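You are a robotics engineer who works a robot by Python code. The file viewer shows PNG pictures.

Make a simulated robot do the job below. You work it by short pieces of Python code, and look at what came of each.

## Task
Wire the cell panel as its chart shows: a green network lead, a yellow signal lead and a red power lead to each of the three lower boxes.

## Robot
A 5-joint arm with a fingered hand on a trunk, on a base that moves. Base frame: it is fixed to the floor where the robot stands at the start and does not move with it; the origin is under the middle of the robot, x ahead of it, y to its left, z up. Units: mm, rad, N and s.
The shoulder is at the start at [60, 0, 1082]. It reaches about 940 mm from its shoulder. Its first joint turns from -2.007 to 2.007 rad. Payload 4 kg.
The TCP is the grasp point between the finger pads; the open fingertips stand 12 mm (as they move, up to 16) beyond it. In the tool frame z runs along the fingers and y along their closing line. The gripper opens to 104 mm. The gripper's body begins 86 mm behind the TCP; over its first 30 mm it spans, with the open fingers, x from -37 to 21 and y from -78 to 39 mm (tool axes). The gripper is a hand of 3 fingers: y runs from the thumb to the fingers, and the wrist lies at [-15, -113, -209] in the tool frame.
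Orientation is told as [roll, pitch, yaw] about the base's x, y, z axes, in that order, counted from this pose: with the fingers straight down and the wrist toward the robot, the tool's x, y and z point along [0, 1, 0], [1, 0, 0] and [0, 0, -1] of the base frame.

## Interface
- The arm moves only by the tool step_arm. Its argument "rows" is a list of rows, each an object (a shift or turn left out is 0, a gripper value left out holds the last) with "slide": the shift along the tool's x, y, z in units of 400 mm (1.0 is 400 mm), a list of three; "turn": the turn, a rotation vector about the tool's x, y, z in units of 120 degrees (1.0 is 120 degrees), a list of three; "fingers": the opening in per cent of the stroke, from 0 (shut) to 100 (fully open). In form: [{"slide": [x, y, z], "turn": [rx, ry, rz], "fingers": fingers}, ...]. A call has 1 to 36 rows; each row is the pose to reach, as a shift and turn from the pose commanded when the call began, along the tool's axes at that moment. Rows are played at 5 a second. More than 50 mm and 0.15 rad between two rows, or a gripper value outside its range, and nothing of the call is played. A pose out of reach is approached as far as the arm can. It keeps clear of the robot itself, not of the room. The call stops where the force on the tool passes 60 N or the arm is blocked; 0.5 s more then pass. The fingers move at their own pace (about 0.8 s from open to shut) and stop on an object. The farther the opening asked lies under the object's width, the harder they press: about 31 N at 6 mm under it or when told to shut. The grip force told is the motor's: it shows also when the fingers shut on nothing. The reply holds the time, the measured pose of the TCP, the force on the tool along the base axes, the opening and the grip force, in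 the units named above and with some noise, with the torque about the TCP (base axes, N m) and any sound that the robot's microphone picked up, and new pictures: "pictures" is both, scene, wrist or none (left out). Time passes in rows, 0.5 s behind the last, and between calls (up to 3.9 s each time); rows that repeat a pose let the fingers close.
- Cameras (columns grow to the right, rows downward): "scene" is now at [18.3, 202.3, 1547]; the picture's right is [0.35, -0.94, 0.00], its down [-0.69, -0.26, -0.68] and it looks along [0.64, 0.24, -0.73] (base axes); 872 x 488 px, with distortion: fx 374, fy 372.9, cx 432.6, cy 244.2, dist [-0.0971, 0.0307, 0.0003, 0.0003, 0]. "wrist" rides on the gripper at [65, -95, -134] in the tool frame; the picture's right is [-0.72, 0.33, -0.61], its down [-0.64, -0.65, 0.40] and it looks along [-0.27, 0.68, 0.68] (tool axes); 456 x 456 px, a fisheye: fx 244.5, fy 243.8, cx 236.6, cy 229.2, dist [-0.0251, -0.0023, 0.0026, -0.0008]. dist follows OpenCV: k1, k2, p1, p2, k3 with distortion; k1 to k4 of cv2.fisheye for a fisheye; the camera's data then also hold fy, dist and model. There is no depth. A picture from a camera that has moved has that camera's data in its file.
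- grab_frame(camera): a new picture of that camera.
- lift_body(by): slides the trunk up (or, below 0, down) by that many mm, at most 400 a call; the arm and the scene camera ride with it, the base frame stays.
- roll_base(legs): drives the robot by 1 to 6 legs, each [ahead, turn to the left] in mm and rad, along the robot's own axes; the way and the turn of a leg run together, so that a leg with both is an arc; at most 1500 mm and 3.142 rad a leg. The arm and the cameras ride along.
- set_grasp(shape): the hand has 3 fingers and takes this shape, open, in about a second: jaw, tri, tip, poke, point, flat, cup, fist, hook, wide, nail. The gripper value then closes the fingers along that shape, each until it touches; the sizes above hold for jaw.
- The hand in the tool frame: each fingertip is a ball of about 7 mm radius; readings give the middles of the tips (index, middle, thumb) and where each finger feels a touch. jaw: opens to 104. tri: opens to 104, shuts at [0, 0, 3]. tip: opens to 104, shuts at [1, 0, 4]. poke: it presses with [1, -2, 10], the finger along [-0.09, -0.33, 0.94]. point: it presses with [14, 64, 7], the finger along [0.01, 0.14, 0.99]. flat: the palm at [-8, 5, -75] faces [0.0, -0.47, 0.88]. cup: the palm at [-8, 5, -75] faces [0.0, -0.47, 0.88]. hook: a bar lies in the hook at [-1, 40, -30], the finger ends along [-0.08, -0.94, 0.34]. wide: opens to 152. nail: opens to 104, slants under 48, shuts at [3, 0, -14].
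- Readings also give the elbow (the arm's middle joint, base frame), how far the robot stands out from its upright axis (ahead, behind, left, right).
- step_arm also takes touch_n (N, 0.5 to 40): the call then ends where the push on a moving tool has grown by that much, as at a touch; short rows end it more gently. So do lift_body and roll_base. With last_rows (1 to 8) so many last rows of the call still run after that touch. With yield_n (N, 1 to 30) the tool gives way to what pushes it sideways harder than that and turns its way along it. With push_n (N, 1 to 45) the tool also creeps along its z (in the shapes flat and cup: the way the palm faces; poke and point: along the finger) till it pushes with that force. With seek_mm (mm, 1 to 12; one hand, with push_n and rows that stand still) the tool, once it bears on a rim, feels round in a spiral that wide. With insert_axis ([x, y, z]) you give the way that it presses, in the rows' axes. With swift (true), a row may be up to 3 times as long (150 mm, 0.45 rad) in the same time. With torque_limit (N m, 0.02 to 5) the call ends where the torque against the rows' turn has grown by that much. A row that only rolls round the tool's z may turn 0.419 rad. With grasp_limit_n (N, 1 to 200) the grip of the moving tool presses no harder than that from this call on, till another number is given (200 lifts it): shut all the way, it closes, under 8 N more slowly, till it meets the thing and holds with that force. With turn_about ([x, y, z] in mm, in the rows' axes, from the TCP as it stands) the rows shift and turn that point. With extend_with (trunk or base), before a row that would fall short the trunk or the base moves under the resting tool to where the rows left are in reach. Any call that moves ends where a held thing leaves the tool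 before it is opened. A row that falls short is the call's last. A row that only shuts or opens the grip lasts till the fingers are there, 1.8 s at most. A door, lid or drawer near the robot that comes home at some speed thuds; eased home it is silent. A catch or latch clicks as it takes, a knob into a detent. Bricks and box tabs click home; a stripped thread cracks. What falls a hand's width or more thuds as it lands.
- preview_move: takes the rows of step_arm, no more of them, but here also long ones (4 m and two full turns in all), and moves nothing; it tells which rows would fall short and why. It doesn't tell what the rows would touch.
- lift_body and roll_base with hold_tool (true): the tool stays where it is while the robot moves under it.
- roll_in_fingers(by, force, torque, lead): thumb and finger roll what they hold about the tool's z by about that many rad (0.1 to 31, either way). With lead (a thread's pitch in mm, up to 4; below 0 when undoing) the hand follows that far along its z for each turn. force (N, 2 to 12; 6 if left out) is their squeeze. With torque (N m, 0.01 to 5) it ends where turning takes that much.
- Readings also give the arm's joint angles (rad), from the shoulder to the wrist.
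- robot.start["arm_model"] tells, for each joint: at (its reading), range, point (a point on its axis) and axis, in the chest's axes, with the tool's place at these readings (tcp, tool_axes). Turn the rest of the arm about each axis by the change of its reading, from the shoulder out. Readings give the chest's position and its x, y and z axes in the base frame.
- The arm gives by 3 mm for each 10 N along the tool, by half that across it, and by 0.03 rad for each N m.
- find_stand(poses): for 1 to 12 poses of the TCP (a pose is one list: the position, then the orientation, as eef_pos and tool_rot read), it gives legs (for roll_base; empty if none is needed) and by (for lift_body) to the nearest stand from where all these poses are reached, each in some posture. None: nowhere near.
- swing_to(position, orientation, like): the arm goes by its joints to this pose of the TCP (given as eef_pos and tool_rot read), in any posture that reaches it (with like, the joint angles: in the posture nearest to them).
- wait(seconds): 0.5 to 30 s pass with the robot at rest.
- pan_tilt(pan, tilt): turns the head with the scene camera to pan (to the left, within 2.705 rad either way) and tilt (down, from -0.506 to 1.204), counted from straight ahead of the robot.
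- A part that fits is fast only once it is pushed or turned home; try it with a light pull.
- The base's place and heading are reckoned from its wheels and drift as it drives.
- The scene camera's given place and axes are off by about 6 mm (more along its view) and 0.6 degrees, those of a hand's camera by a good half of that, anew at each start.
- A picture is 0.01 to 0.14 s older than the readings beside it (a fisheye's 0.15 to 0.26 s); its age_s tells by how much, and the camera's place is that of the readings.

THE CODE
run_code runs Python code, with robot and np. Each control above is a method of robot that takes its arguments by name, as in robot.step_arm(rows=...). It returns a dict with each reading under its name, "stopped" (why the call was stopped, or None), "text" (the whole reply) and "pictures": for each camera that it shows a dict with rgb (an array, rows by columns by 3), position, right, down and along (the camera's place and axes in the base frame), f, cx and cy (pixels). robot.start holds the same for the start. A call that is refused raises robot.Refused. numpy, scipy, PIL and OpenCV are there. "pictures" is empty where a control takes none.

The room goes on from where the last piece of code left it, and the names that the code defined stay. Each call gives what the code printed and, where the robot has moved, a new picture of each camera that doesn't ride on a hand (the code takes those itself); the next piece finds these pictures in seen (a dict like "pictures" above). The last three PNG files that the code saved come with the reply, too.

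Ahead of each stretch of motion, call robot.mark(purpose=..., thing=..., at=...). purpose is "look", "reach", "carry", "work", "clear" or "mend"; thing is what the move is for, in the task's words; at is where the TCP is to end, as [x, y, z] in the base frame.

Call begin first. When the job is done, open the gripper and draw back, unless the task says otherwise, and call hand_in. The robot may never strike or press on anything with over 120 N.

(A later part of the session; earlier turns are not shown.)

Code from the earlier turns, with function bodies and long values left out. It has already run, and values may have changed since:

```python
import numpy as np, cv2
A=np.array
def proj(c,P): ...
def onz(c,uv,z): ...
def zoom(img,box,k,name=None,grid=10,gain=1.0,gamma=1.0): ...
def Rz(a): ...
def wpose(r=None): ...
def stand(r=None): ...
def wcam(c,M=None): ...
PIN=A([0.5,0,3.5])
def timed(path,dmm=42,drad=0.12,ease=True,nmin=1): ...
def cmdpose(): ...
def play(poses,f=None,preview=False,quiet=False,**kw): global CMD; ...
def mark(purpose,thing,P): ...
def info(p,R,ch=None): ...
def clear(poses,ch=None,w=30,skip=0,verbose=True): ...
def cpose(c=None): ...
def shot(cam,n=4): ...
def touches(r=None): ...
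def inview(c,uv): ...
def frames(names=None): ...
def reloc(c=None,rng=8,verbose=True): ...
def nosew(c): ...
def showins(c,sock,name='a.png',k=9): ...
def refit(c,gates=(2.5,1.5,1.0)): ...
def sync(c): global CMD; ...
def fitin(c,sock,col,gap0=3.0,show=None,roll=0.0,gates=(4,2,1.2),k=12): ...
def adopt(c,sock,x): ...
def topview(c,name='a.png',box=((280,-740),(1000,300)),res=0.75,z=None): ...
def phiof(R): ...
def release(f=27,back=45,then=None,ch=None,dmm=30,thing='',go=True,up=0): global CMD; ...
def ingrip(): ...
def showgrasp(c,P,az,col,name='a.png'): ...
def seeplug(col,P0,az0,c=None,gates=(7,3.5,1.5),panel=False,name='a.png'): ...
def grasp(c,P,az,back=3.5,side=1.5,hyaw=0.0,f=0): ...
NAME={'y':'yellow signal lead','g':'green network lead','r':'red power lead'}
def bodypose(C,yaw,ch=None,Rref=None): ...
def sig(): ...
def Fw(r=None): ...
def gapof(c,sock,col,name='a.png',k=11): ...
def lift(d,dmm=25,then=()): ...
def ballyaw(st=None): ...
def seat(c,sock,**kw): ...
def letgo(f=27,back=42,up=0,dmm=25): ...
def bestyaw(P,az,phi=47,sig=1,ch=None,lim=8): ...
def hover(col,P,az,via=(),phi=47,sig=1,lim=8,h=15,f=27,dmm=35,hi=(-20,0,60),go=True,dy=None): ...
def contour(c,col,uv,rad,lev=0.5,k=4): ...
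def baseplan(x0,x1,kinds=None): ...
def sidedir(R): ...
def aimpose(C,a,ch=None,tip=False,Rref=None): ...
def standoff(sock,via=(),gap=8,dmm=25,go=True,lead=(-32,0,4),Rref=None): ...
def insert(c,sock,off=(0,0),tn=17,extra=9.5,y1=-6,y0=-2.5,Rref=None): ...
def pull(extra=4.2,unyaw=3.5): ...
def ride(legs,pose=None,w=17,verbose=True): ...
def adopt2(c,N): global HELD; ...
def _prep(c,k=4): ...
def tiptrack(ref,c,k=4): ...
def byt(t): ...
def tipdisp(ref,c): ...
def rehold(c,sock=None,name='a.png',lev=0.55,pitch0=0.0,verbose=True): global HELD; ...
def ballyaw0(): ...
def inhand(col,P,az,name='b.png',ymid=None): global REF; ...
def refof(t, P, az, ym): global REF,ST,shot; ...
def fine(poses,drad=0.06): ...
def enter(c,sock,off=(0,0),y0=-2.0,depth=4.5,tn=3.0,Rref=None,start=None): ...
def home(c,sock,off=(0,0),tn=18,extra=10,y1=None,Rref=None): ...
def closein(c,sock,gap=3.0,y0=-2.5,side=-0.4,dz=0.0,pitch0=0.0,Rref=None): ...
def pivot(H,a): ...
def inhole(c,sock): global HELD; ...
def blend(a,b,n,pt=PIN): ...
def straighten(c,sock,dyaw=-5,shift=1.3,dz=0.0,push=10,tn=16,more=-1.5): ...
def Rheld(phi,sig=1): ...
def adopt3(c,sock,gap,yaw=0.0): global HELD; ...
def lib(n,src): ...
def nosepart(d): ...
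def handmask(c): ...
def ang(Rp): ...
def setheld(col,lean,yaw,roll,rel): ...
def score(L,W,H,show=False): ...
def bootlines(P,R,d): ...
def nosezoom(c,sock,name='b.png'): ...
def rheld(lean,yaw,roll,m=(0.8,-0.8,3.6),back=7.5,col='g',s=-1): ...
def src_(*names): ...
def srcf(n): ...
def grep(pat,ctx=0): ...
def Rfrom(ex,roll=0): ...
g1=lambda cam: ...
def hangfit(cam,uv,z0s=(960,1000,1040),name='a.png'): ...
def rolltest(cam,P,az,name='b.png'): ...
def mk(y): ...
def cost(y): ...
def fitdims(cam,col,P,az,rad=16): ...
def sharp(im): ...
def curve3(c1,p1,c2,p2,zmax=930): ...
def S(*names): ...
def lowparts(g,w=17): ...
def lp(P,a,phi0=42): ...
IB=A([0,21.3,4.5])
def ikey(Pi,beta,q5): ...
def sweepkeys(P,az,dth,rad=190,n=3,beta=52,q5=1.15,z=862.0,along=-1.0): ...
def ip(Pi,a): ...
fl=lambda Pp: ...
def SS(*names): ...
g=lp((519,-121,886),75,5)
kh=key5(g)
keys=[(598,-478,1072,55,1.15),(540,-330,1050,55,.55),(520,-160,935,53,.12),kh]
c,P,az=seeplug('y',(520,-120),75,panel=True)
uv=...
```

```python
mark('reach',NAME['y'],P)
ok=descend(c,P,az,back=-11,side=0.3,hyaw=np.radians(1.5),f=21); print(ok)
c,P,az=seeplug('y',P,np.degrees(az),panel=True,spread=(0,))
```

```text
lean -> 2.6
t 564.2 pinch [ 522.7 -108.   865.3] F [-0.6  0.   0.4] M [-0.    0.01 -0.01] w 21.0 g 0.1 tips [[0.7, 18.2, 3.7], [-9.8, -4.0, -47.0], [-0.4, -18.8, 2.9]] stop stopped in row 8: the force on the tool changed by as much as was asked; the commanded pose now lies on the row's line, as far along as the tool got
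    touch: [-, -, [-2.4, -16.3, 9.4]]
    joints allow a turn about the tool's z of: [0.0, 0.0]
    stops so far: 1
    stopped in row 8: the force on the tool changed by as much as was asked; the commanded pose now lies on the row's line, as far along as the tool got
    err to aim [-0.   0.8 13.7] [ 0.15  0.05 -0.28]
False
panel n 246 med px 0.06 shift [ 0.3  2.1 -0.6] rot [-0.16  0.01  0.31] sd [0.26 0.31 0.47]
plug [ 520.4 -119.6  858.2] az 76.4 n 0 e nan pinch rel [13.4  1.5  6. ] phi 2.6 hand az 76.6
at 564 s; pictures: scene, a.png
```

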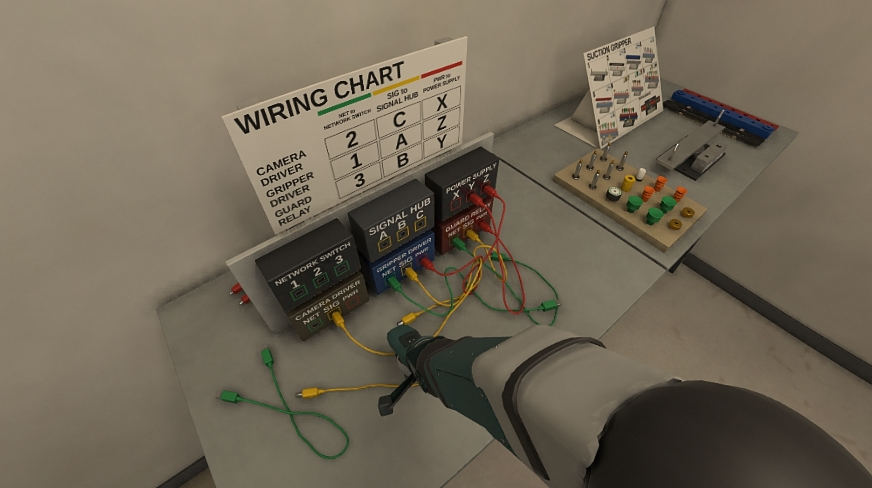

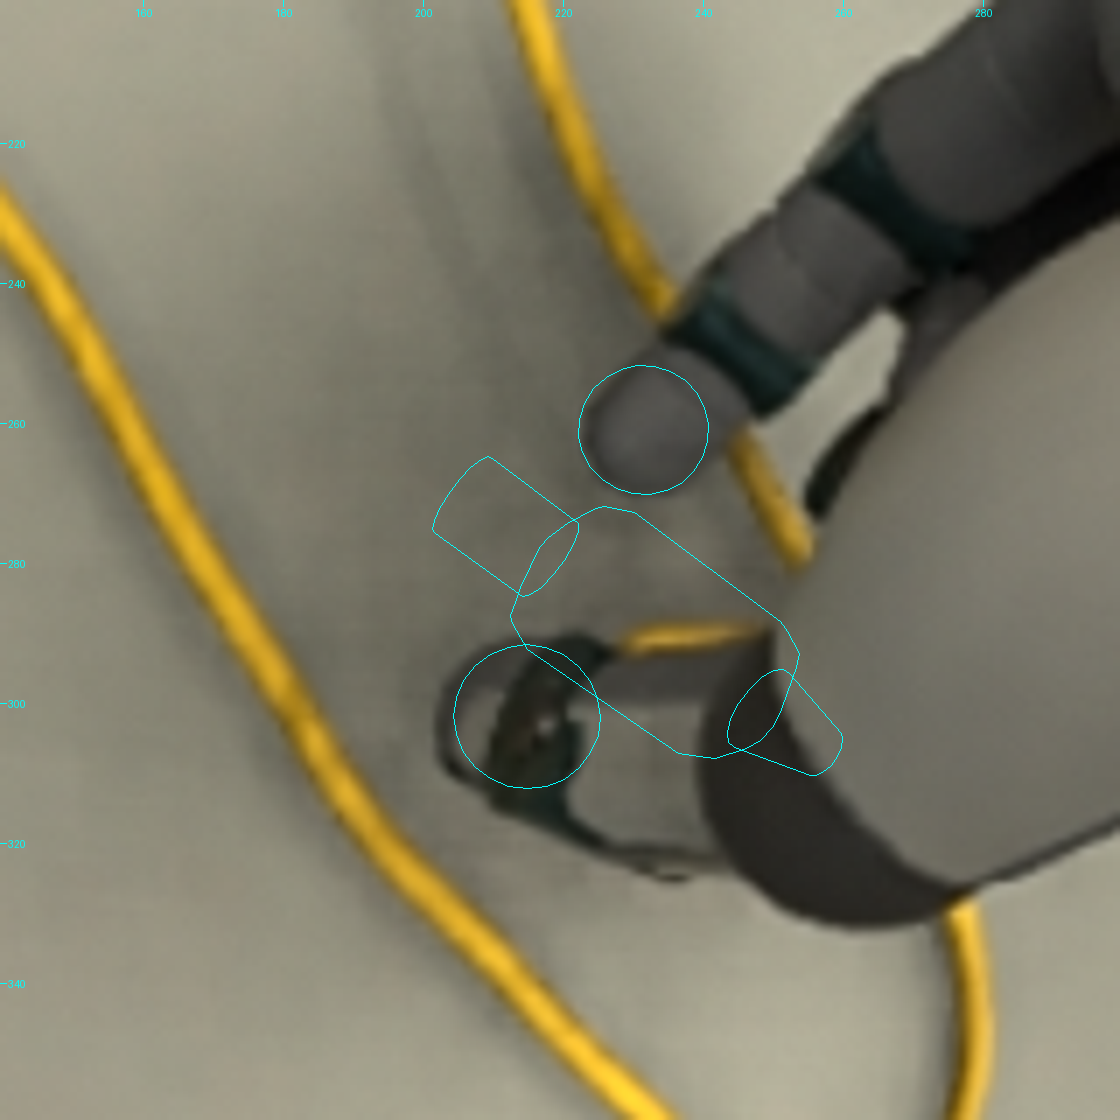

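```python
cs=shot('scene',n=8); cf=scenefix(cs); zoom(cf,(360,320,460,400),14,'b.png',10,gain=1.6)
zoom(c,(180,240,290,340),12,'c.png',10,gain=1.8,gamma=.8)
print(c['st']['touch'],Fw())
```

```text
scene shift px [ 0.3 -0.3] score 7.1
[None, None, [-2.4, -16.3, 9.4]] [-0.64   0.021  0.4  ]
at 564 s; pictures: b.png, c.png
```

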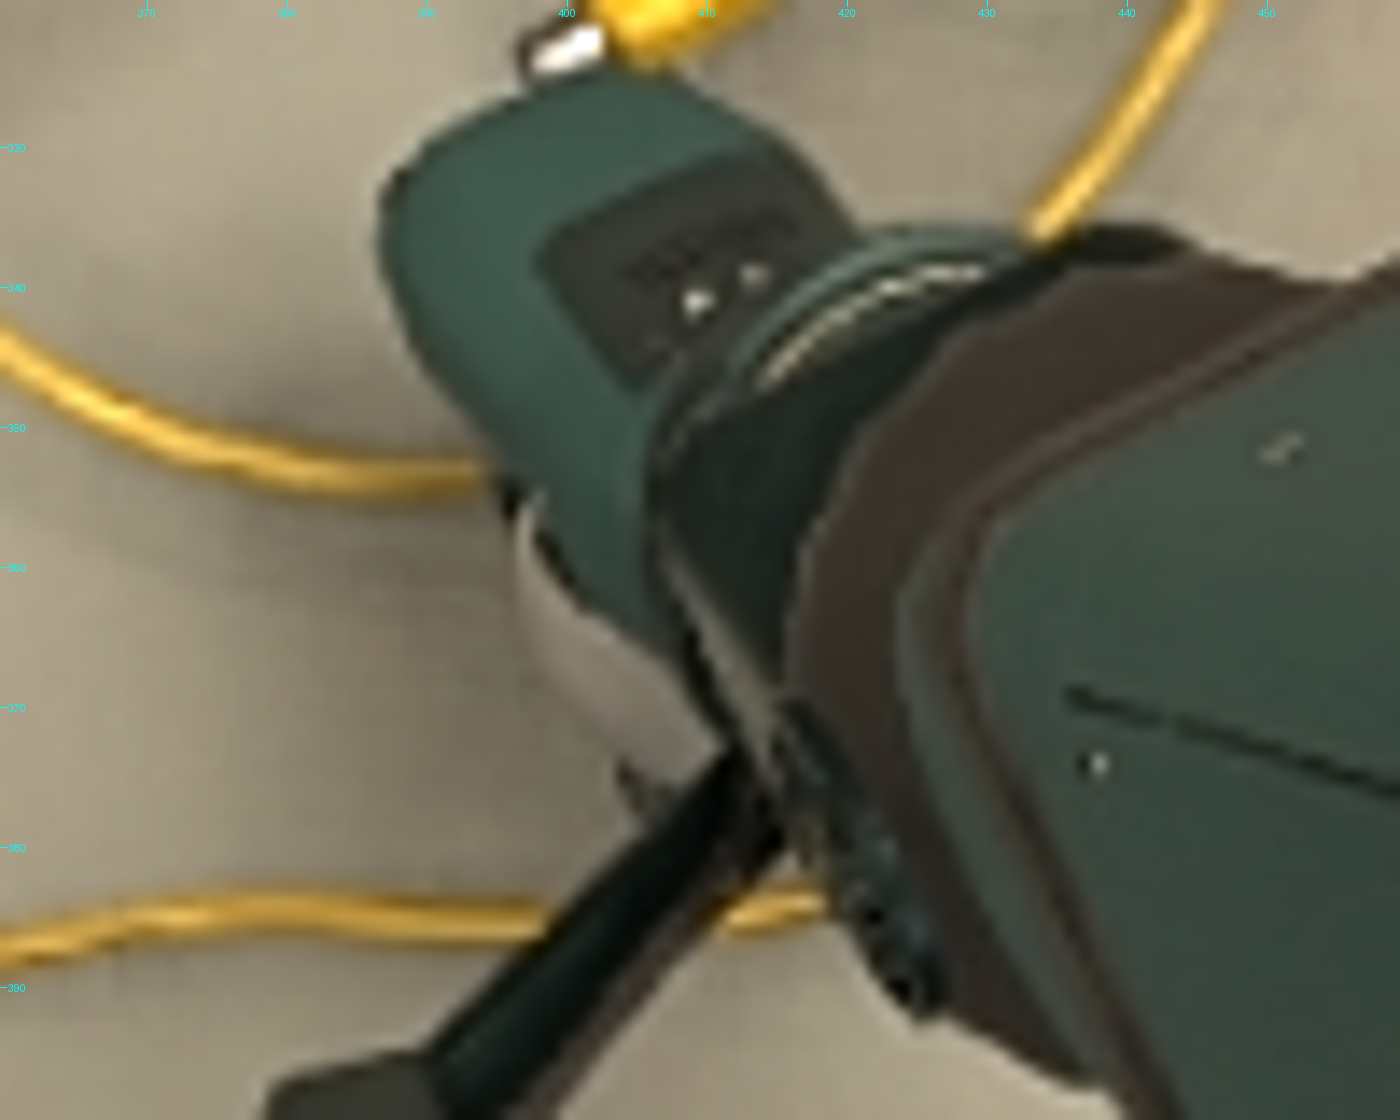

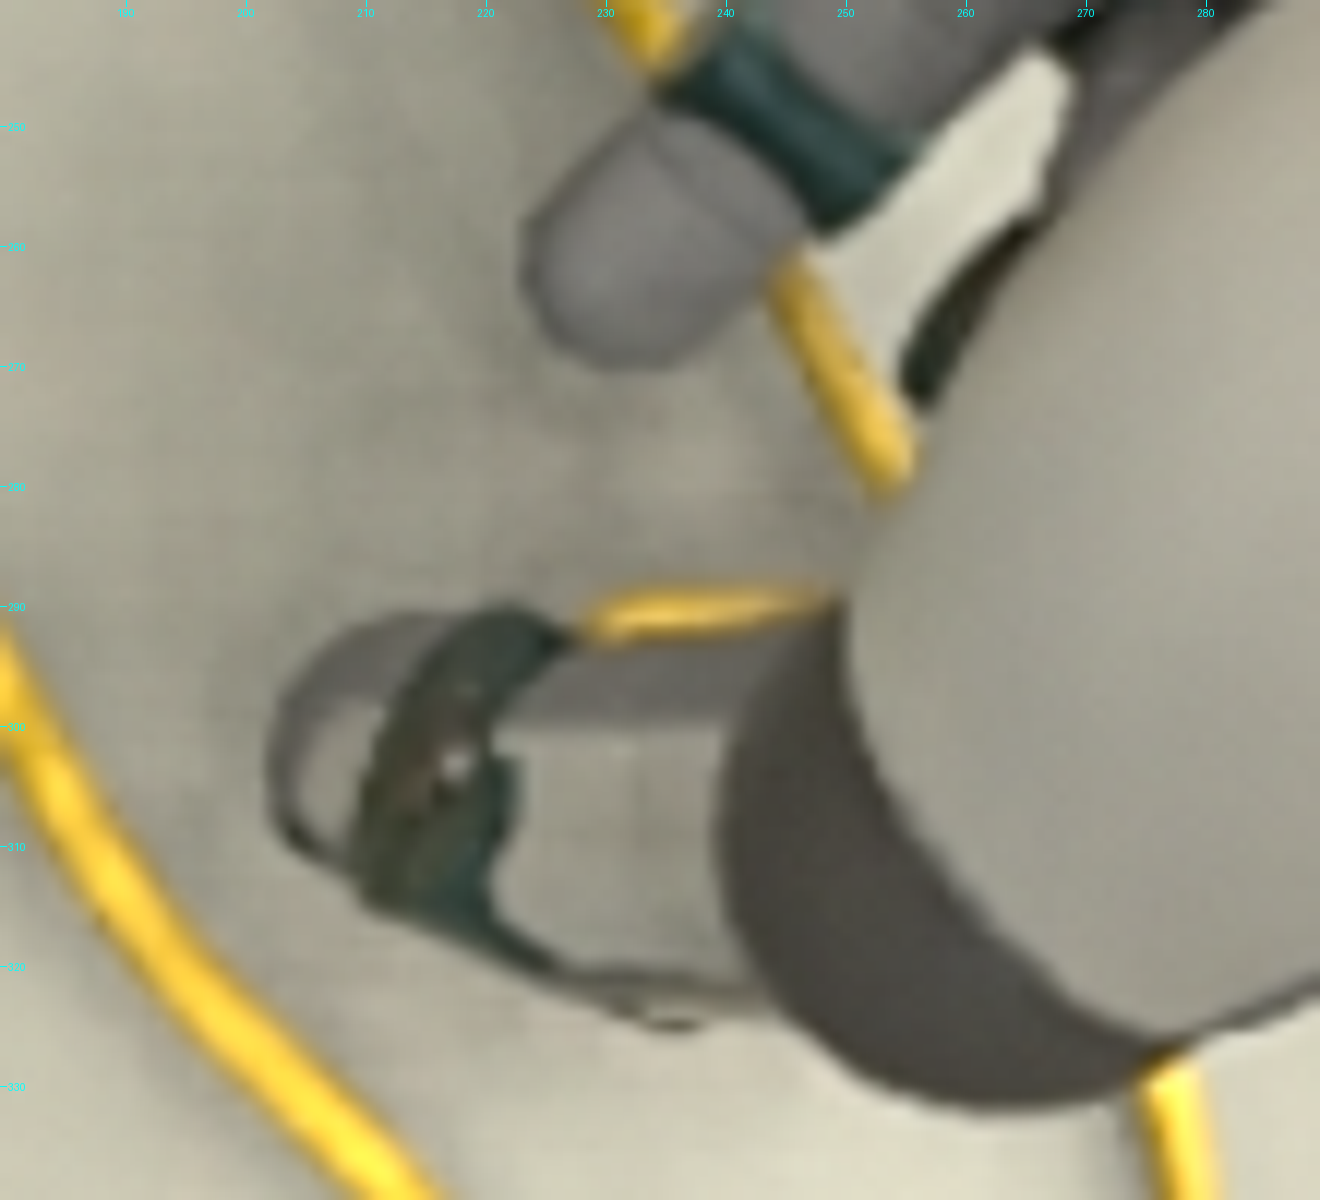

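```python
sync(c); p,R=cmdpose(); k=key5()
g=pose5(k[:3]+[-10,-12,24],k[3],k[4]-.12)
mark('mend',NAME['y'],g[0])
pa=timed(path5([k+[0,0,8,0,0],key5(g)]),dmm=10)
r=play(pa,f=27)
c=reloc(); zoom(c,(130,200,300,340),8,'b.png',10,gain=1.4)
```

```text
t 565.6 pinch [ 512.4 -118.   889.7] F [0.1 0.3 0.1] M [-0.02  0.02  0.01] w 26.3 g 0.1 tips [[0.2, 20.5, 3.7], [-9.8, -4.0, -47.0], [0.9, -21.6, 3.6]] stop None
    joints allow a turn about the tool's z of: [0.0, 0.0]
    stops so far: 1
    err to aim [0.3 0.2 1.6] [ 0.2  -0.17 -0.15]
panel n 243 med px 0.06 shift [ 0.7  0.5 -1.7] rot [ 0.51 -0.18 -0.7 ] sd [0.36 0.42 0.73]
at 566 s; pictures: scene, b.png
```

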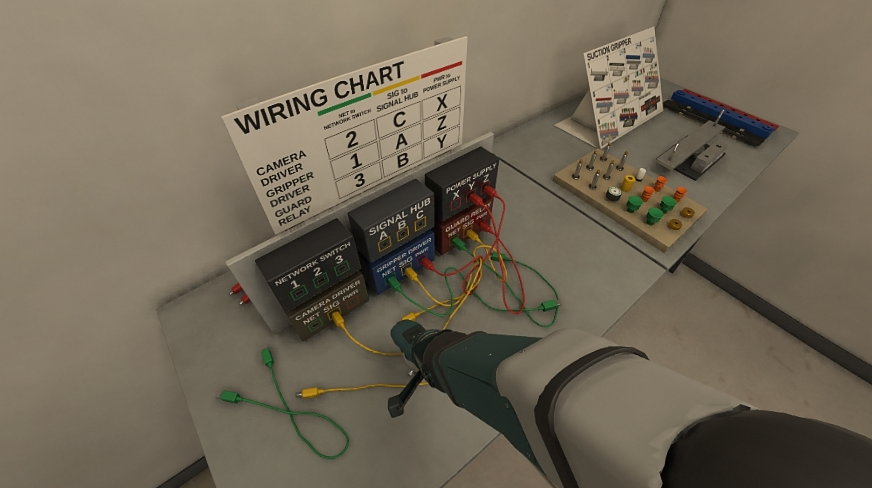

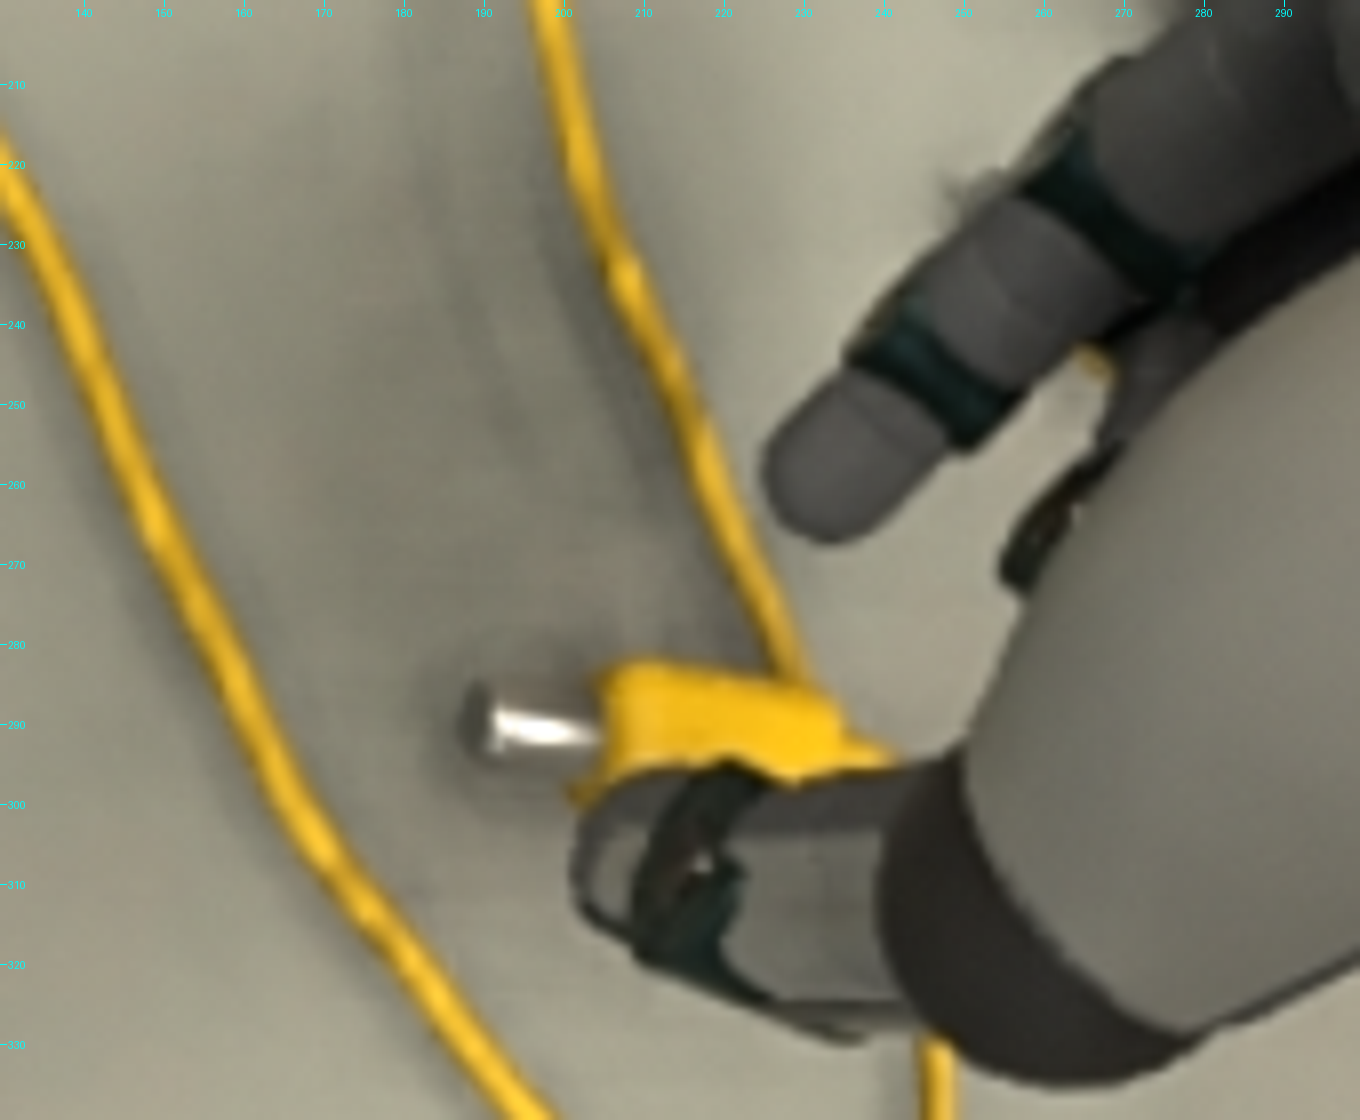

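```python
P0=onz(c['fix'],A([219,293.]),859); print(P0,onz(c['fix'],A([189,289.5]),857))
Q,Rq=fit3([c['fix']],'y',P0,112,-5,rolls=(0,22,-22),noses=[A([189.5,289.5])])
cs=shot('scene',n=8); cf=scenefix(cs); zoom(cf,(280,200,580,420),6,'b.png',20,gain=1.4)
for uv in ((203,222),(211,242),(218,258),(223,270),(228,282),(247,335)): print(uv,(Rz(np.arctan2(Rq[1,0],Rq[0,0])).T@(onz(c['fix'],A(uv,float),852.2)-Q)).round(1))
```

```text
[ 516.041 -131.673  859.   ] [ 507.276 -106.084  857.   ]
roll0 0 score -8.0 [ 515.4 -130.8  858.4] [109.6   1.1   2.1] [39] [-0.09]
roll0 22 score -7.8 [ 515.2 -131.2  858.5] [108.7  -0.2   8.1] [39] [-0.1]
roll0 -22 score -6.1 [ 514.7 -131.5  859.9] [107.1  -3.7 -51.5] [39] [-0.13]
scene shift px [1.4 0.2] score 6.2
(203, 222) [  9.2 -67.9  -6.2]
(211, 242) [  0.7 -49.4  -6.2]
(218, 258) [ -6.5 -35.   -6.2]
(223, 270) [-11.5 -24.2  -6.2]
(228, 282) [-16.4 -13.5  -6.2]
(247, 335) [-34.1  35.3  -6.2]
at 566 s; pictures: a.png, b.png
```

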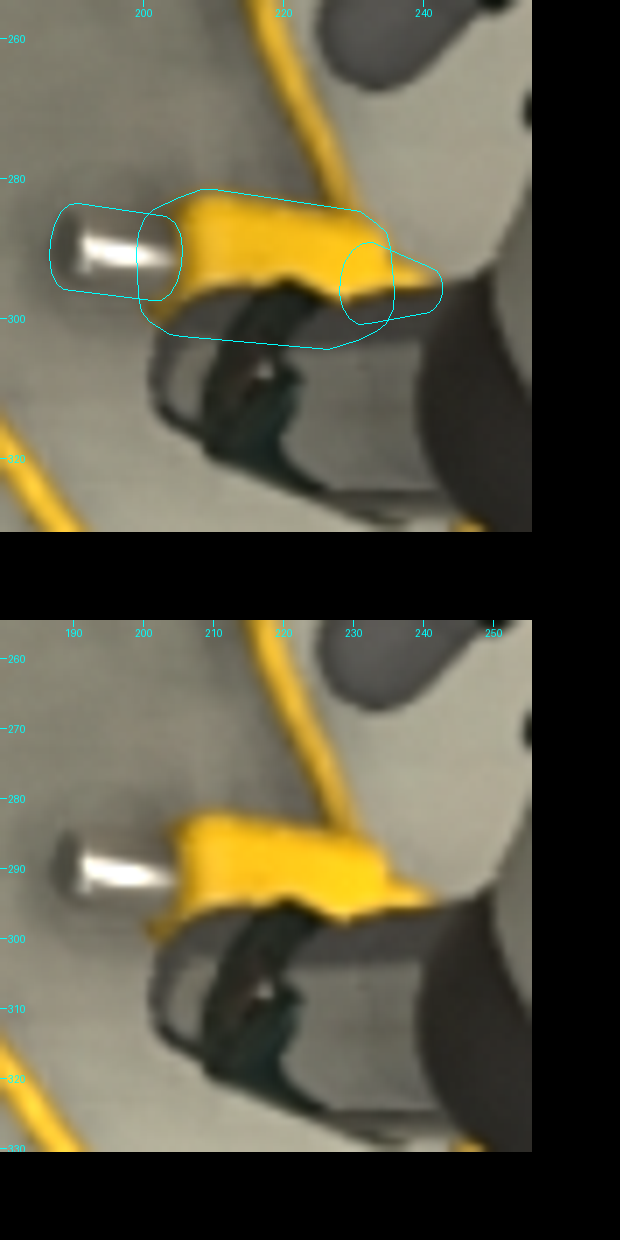

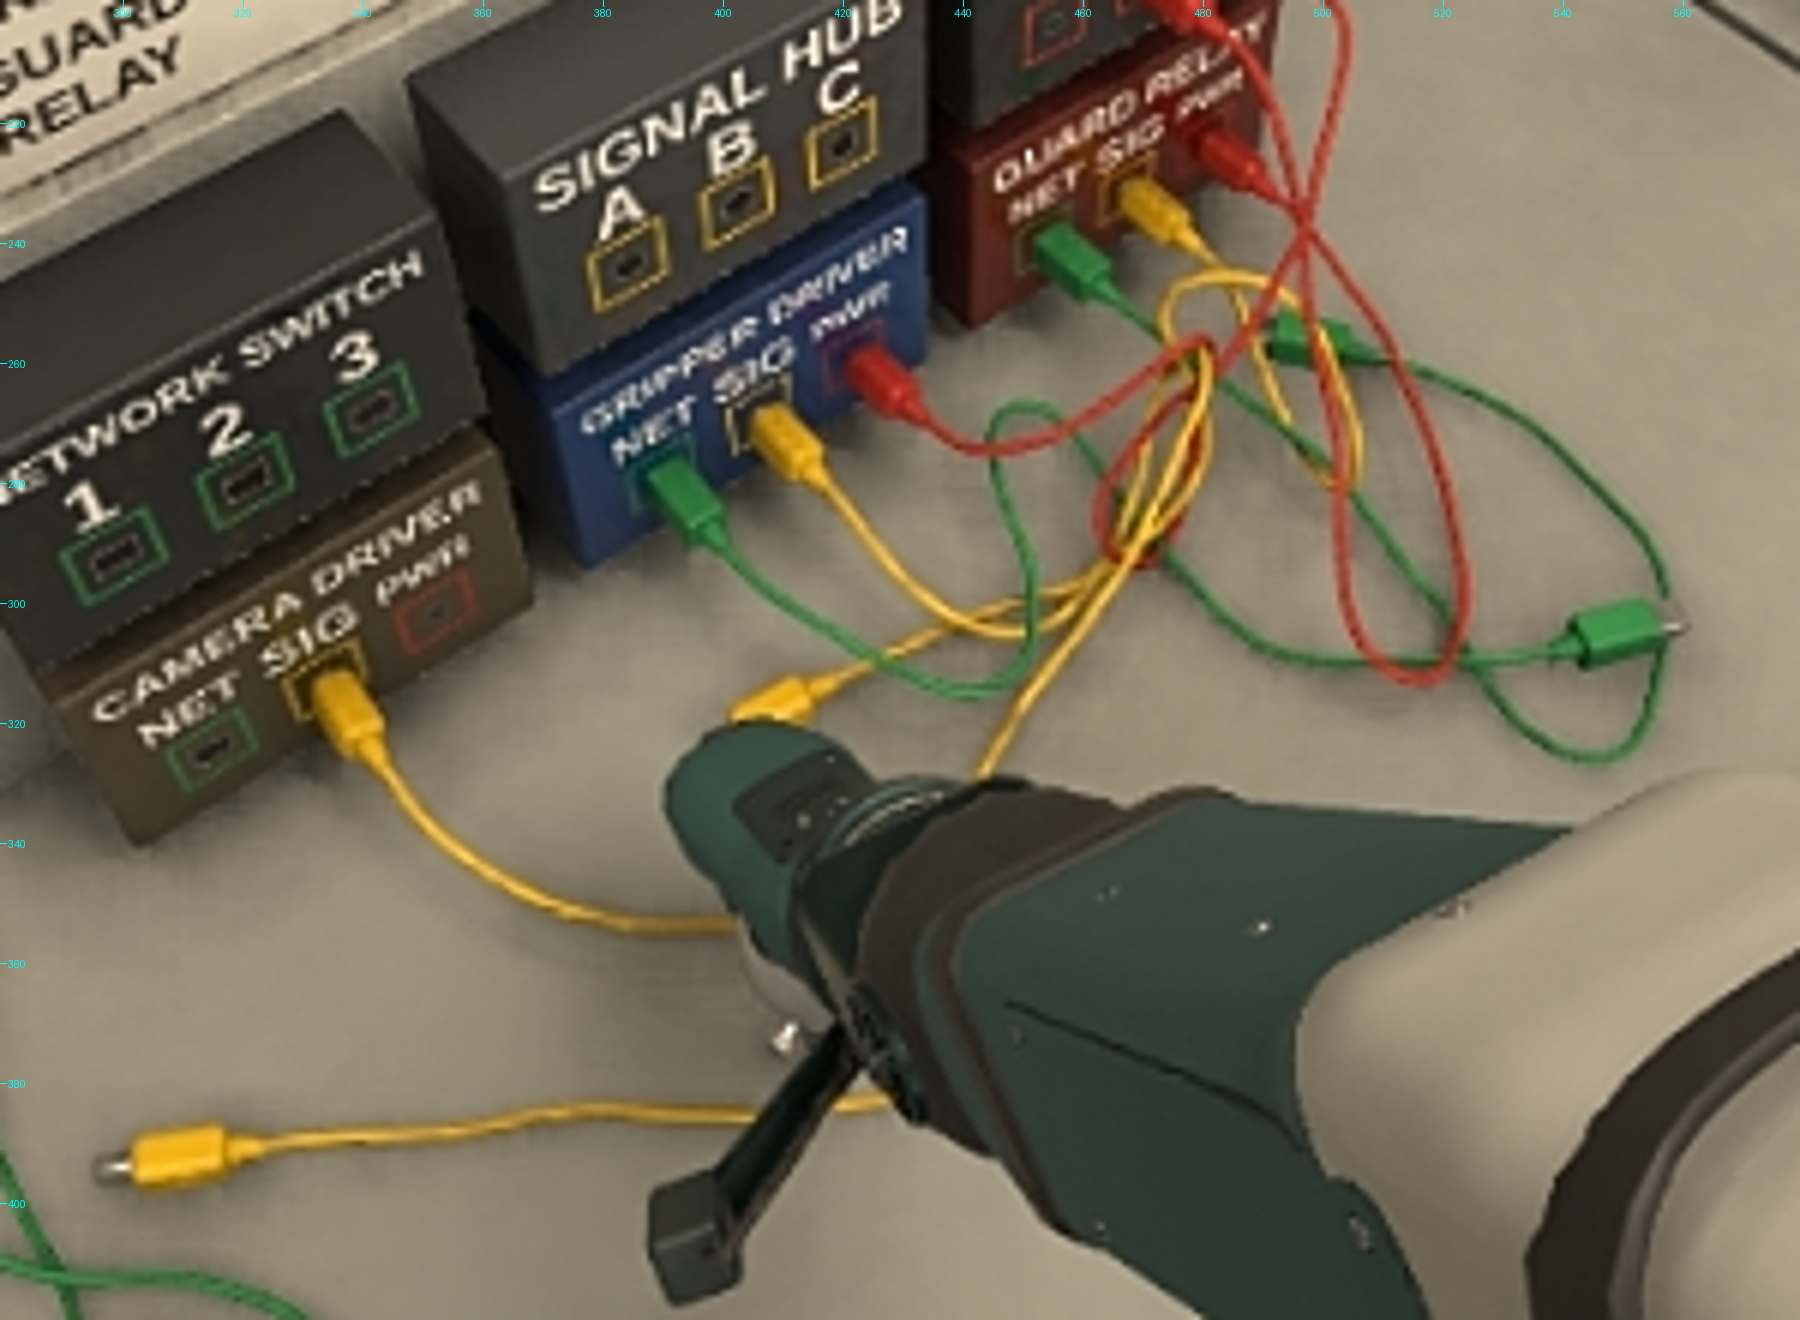

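```python
P=A([515.3,-131,858.2]); azd=109
g=lp(P+dirn(azd,0)*4+[0,0,21],azd,-30); print(leanof(g[1],1),key5(g).round(2),info(*g))
pa=timed(path5([key5(g)]),dmm=20,drad=.13); clear(pa,w=27); print(len(pa))
mark('reach',NAME['y'],P); r=play(pa,f=27)
c,P,az=seeplug('y',P,azd,panel=True,spread=(0,-6,6),gates=(4,2.5,1.5))
```

```text
-24.523274788330255 [ 514.   -127.22  879.2    46.61   -0.65] q [-1.44  0.42  2.23 -0.26 -0.65] err 0.000 reach 0.534 margin 0.34
clear {'table': (22.9, 6, 0)} qmargin 0.34 reach 0.560
7
t 567.3 pinch [ 516.2 -127.   882.1] F [ 0.5 -0.3 -0.2] M [ 0.02 -0.02  0.02] w 26.3 g 0.1 tips [[0.2, 20.5, 3.7], [-9.8, -4.0, -47.0], [0.9, -21.6, 3.6]] stop None
    joints allow a turn about the tool's z of: [0.0, 0.0]
    stops so far: 1
    err to aim [2.2 0.2 2.9] [ 0.37 -0.36 -0.38]
panel n 147 med px 0.05 shift [ 1.  -3.3  1.9] rot [ 1.64  0.03 -0.72] sd [0.27 1.32 0.79]
plug [ 516.4 -132.7  858.2] az 109.5 n 69 e 0.37 pinch rel [ 5.  -0.2 22.2] phi 22.9 hand az 108.0
at 567 s; pictures: scene, a.png
```

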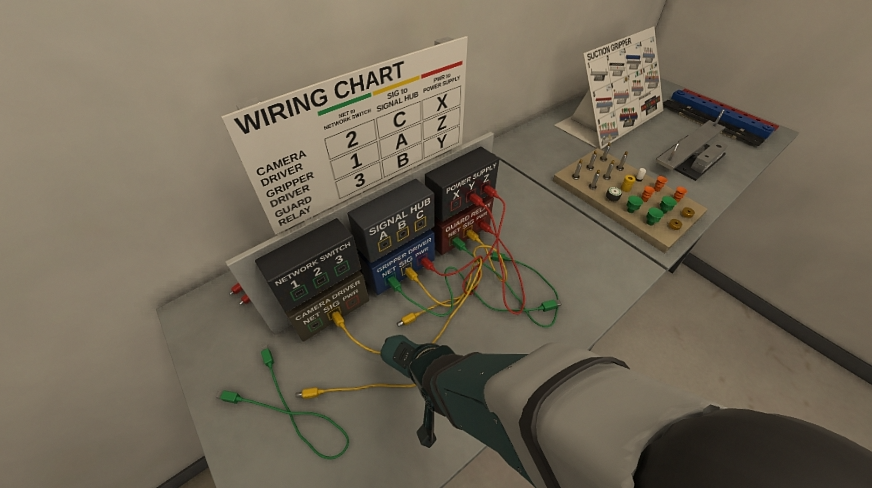

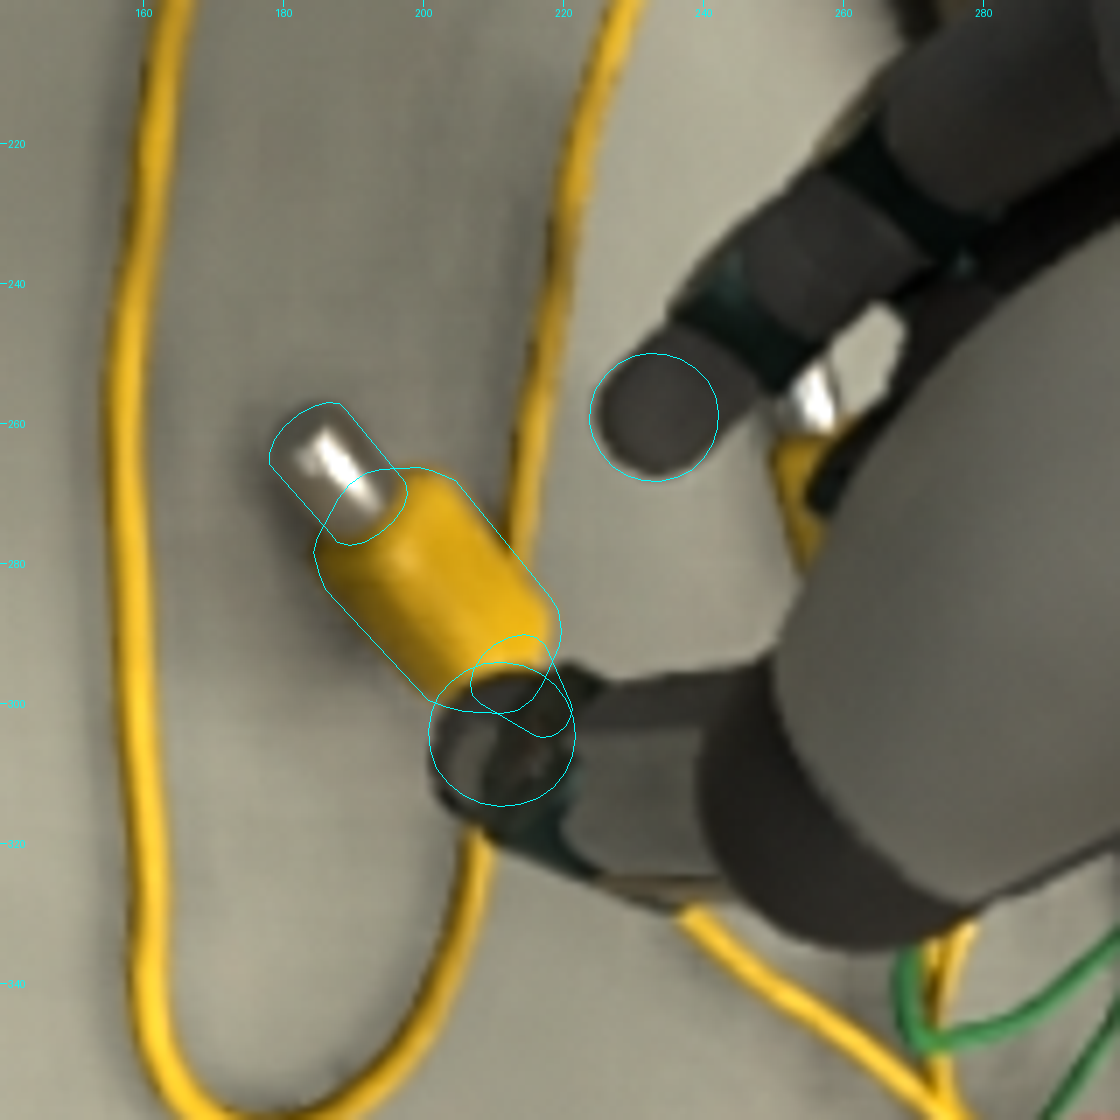

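```python
c2,P2,az2=seeplug('y',P,np.degrees(az),panel=False,spread=(0,),gates=(4,2.5,1.5),name='b.png')
for cc,PP,aa in ((c,P,az),(c2,P2,az2)):
    print([(Rz(aa).T@(onz(cc['fix'],A(uv,float),852.2)-PP))[:2].round(1) for uv in ((219.5,240),(216,260),(214,275),(207.5,320))])
print(cpose(c2)[0], wpose()[0])
```

```text
plug [ 516.5 -133.3  858.2] az 110.6 n 69 e 0.38 pinch rel [ 5.4 -0.4 22.3] phi 24.4 hand az 108.0
[array([ -1.1, -51.3]), array([ -7.9, -32.8]), array([-13.4, -20.2]), array([-28.2,  16.6])]
[array([ -2.1, -50.8]), array([ -8.9, -32.6]), array([-14.4, -20.1]), array([-29.5,  16.7])]
[ 514.588 -127.154  883.798] [ 515.783 -128.207  885.222]
at 567 s; pictures: b.png
```

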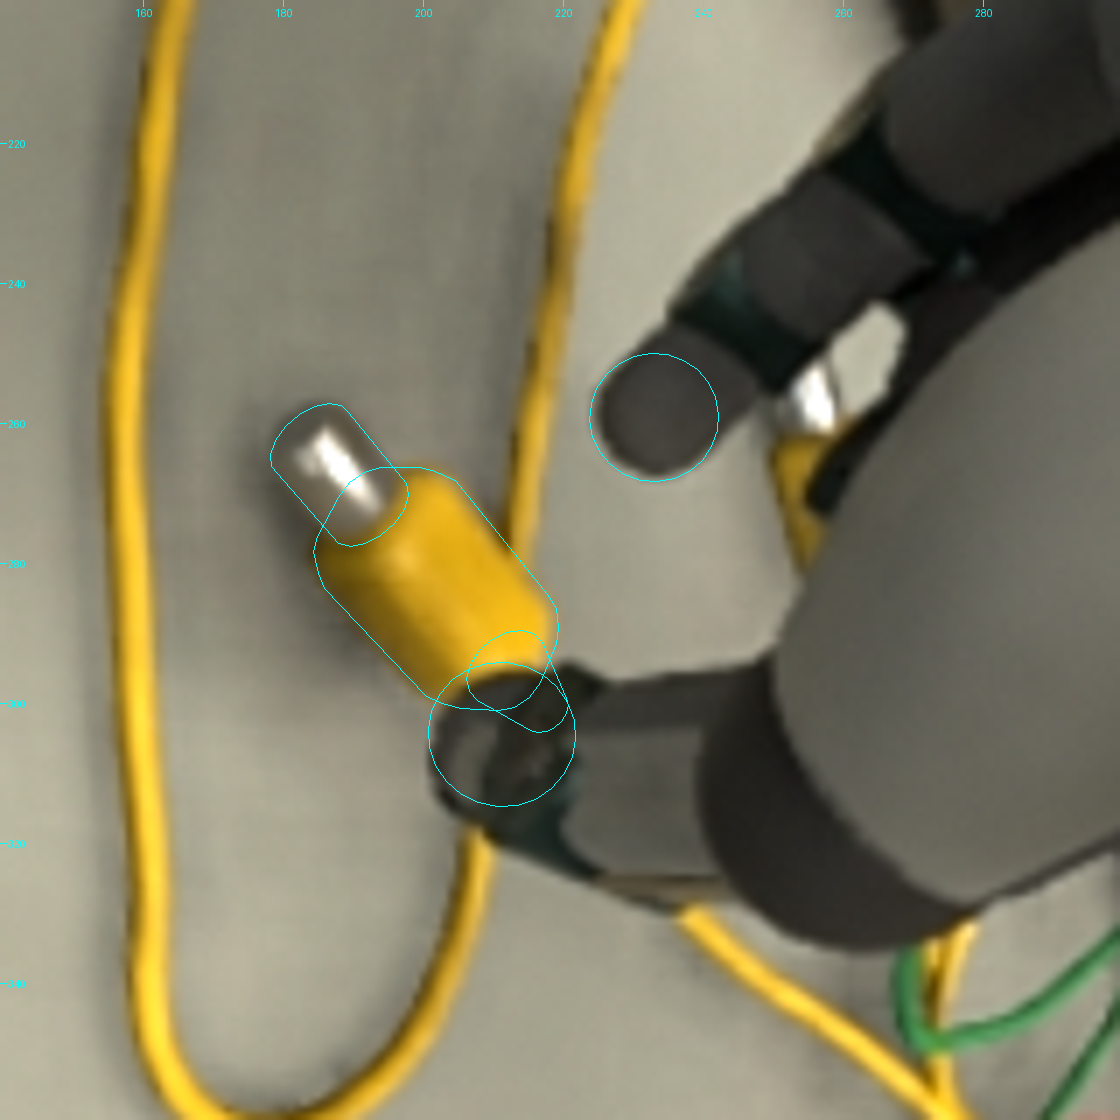

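```python
ok=descend(c2,P2,az2,back=2.0,side=0.3,hyaw=np.radians(2.2)); print(ok)
c,P,az=seeplug('y',P2,np.degrees(az2),panel=False,spread=(0,),gates=(4,2.5,1.5))
```

```text
lean -> 27.4
t 570.0 pinch [ 515.1 -136.8  857.7] F [ 0.4 -0.1  1.4] M [-0.02  0.02  0.06] w 27.0 g 0.1 tips [[0.2, 20.5, 3.7], [-9.8, -4.0, -47.0], [0.9, -21.6, 3.6]] stop stopped in row 11: the force on the tool changed by as much as was asked; the commanded pose now lies on the row's line, as far along as the tool got
    touch: [-, -, [3.0, -25.4, 12.1]]
    joints allow a turn about the tool's z of: [0.0, 0.0]
    stops so far: 1
    stopped in row 11: the force on the tool changed by as much as was asked; the commanded pose now lies on the row's line, as far along as the tool got
    err to aim [-1.8 -1.5  4.8] [-0.38  0.14  0.18]
True
plug [ 514.4 -131.2  858.2] az 101.0 n 90 e 0.42 pinch rel [-4.5 -1.2 -1.2] phi 27.6 hand az 110.5
at 570 s; pictures: scene, a.png
```

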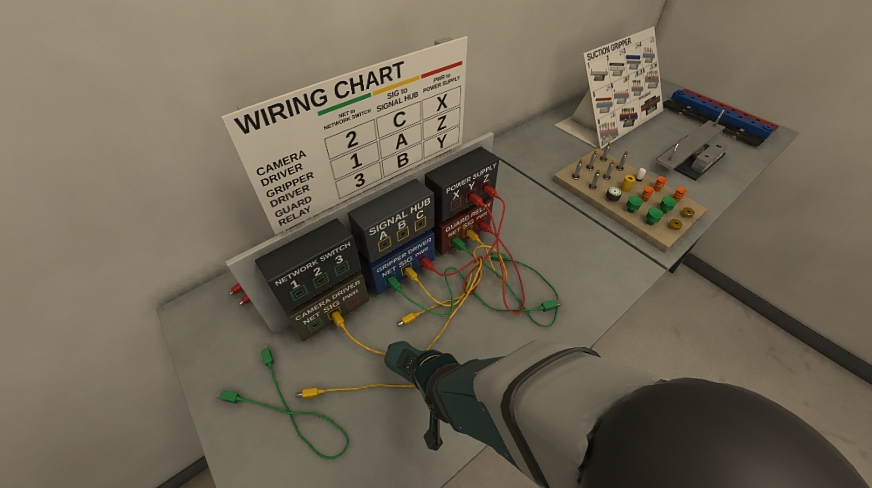

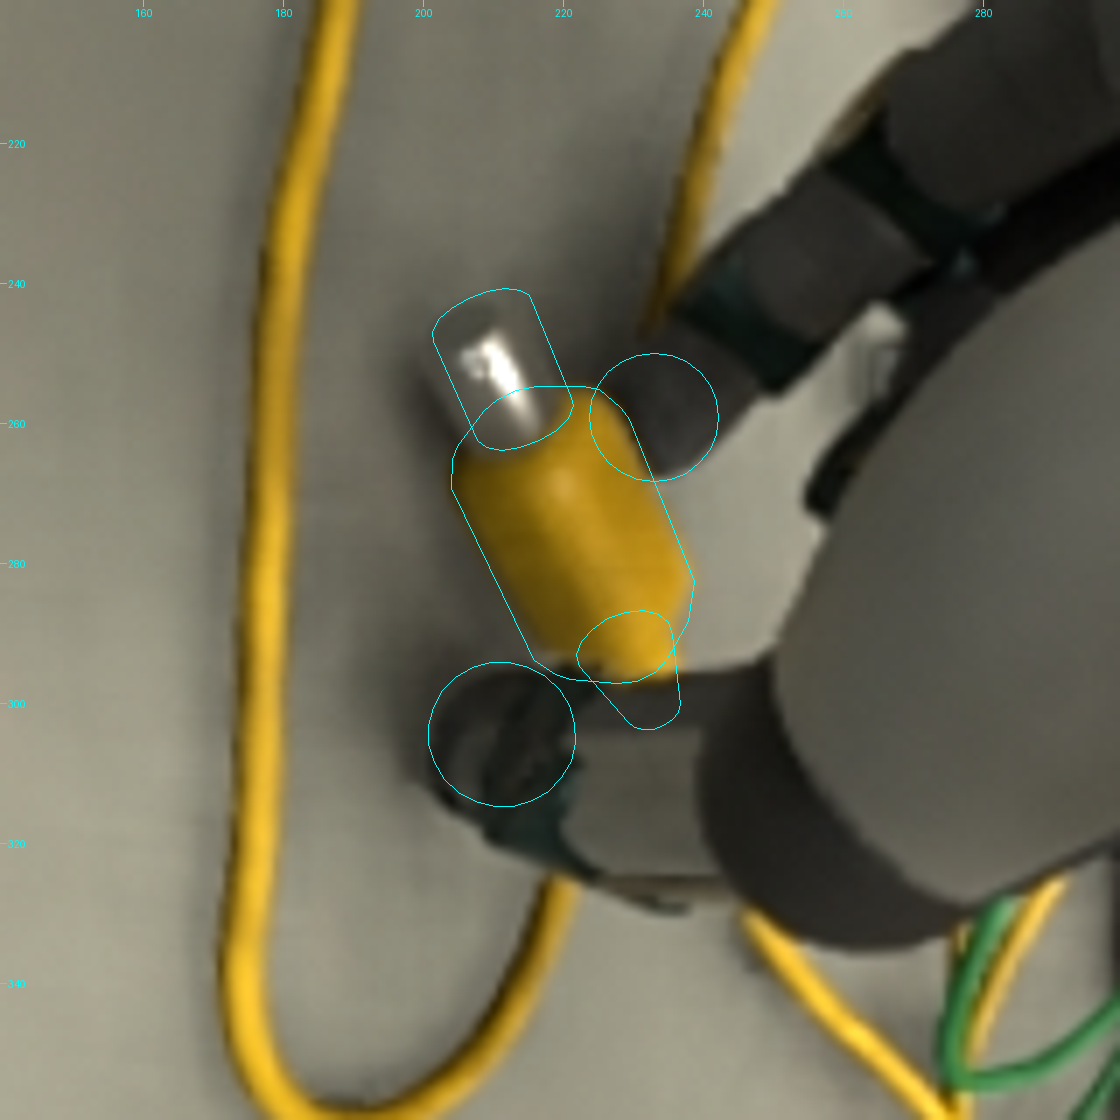

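```python
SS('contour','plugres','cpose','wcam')
c=shot('wrist'); c['fix']=wcam(c,c['M']); c['tool']=cpose(c)
print('pinch',c['tool'][0]+c['tool'][1]@PIN)
for dz in (0,1.5):
    w=dict(c['fix'],position=c['fix']['position']+[0,0,dz])
    Q,Rq=fit3([w],'y',P,103,0,rolls=(0,22)); p,R=c['tool']; print('pinch rel',(Rq.T@(p+[0,0,dz]+R@PIN-Q)).round(1))
```

```text
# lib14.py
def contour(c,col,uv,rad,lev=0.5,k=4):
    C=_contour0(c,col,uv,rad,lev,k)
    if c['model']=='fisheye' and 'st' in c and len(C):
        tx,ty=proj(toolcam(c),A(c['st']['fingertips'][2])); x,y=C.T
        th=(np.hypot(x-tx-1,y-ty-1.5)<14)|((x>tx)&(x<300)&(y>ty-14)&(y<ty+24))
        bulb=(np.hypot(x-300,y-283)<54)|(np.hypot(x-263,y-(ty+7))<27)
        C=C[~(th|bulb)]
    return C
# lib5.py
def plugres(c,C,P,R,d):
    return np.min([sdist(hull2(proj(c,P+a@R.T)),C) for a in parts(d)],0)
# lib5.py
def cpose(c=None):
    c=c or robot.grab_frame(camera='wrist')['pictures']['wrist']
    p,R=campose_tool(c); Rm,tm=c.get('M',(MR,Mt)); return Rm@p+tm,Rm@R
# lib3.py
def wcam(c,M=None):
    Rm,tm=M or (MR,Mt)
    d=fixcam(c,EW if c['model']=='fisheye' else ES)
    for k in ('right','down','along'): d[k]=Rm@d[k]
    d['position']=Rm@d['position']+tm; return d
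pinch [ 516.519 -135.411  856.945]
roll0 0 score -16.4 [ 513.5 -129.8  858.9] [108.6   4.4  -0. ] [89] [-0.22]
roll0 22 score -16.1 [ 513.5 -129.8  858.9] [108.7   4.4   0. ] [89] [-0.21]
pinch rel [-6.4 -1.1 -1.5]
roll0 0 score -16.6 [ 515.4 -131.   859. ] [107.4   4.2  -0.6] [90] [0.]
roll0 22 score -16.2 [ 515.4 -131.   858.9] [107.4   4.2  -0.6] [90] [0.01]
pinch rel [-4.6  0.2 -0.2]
at 570 s; pictures: a.png
```

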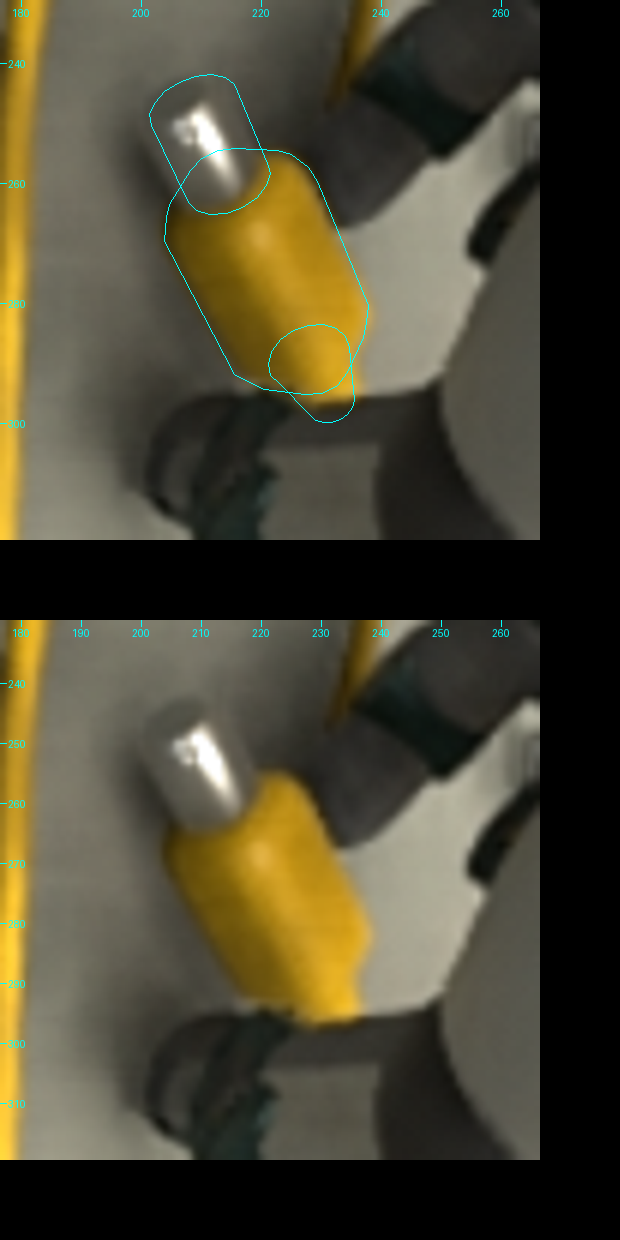

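```python
sync(c); p,R=cmdpose(); P0=p+R@PIN
g=lp(P0+dirn(108,0)*2.0+[0,0,.5],108.5,-25)
r=play([g,g,g],f=[27,0,0],grasp_limit_n=5.5)
print(touches())
pa=turnflat(44,108,shift=(-16,4),z1=P0[2]+1.6,go=False); print(len(pa))
```

```text
t 571.1 pinch [ 515.3 -133.7  857.8] F [1.  0.2 0.8] M [-0.01 -0.02 -0.01] w 9.3 g 4.4 tips [[1.7, 12.5, 3.8], [-9.0, -4.4, -50.2], [0.2, -14.7, 4.1]] stop None
    mean force: [-0.06, 0.45, 0.3]
    touch: [[0.7, 6.5, 4.9], -, [0.2, -9.2, 2.9]]
    joints allow a turn about the tool's z of: [0.0, 0.0]
    stops so far: 1
    err to aim [-0.6 -0.2  0.4] [-0.1  -0.21 -0.09]
[[0.7, 6.5, 4.9], None, [0.2, -9.2, 2.9]]
clear {'table': (1.1, 0, 1)} qmargin 0.13 reach 0.563
lean -25.2 -> 44.0, az -> 30.6
18
at 571 s; pictures: scene
```

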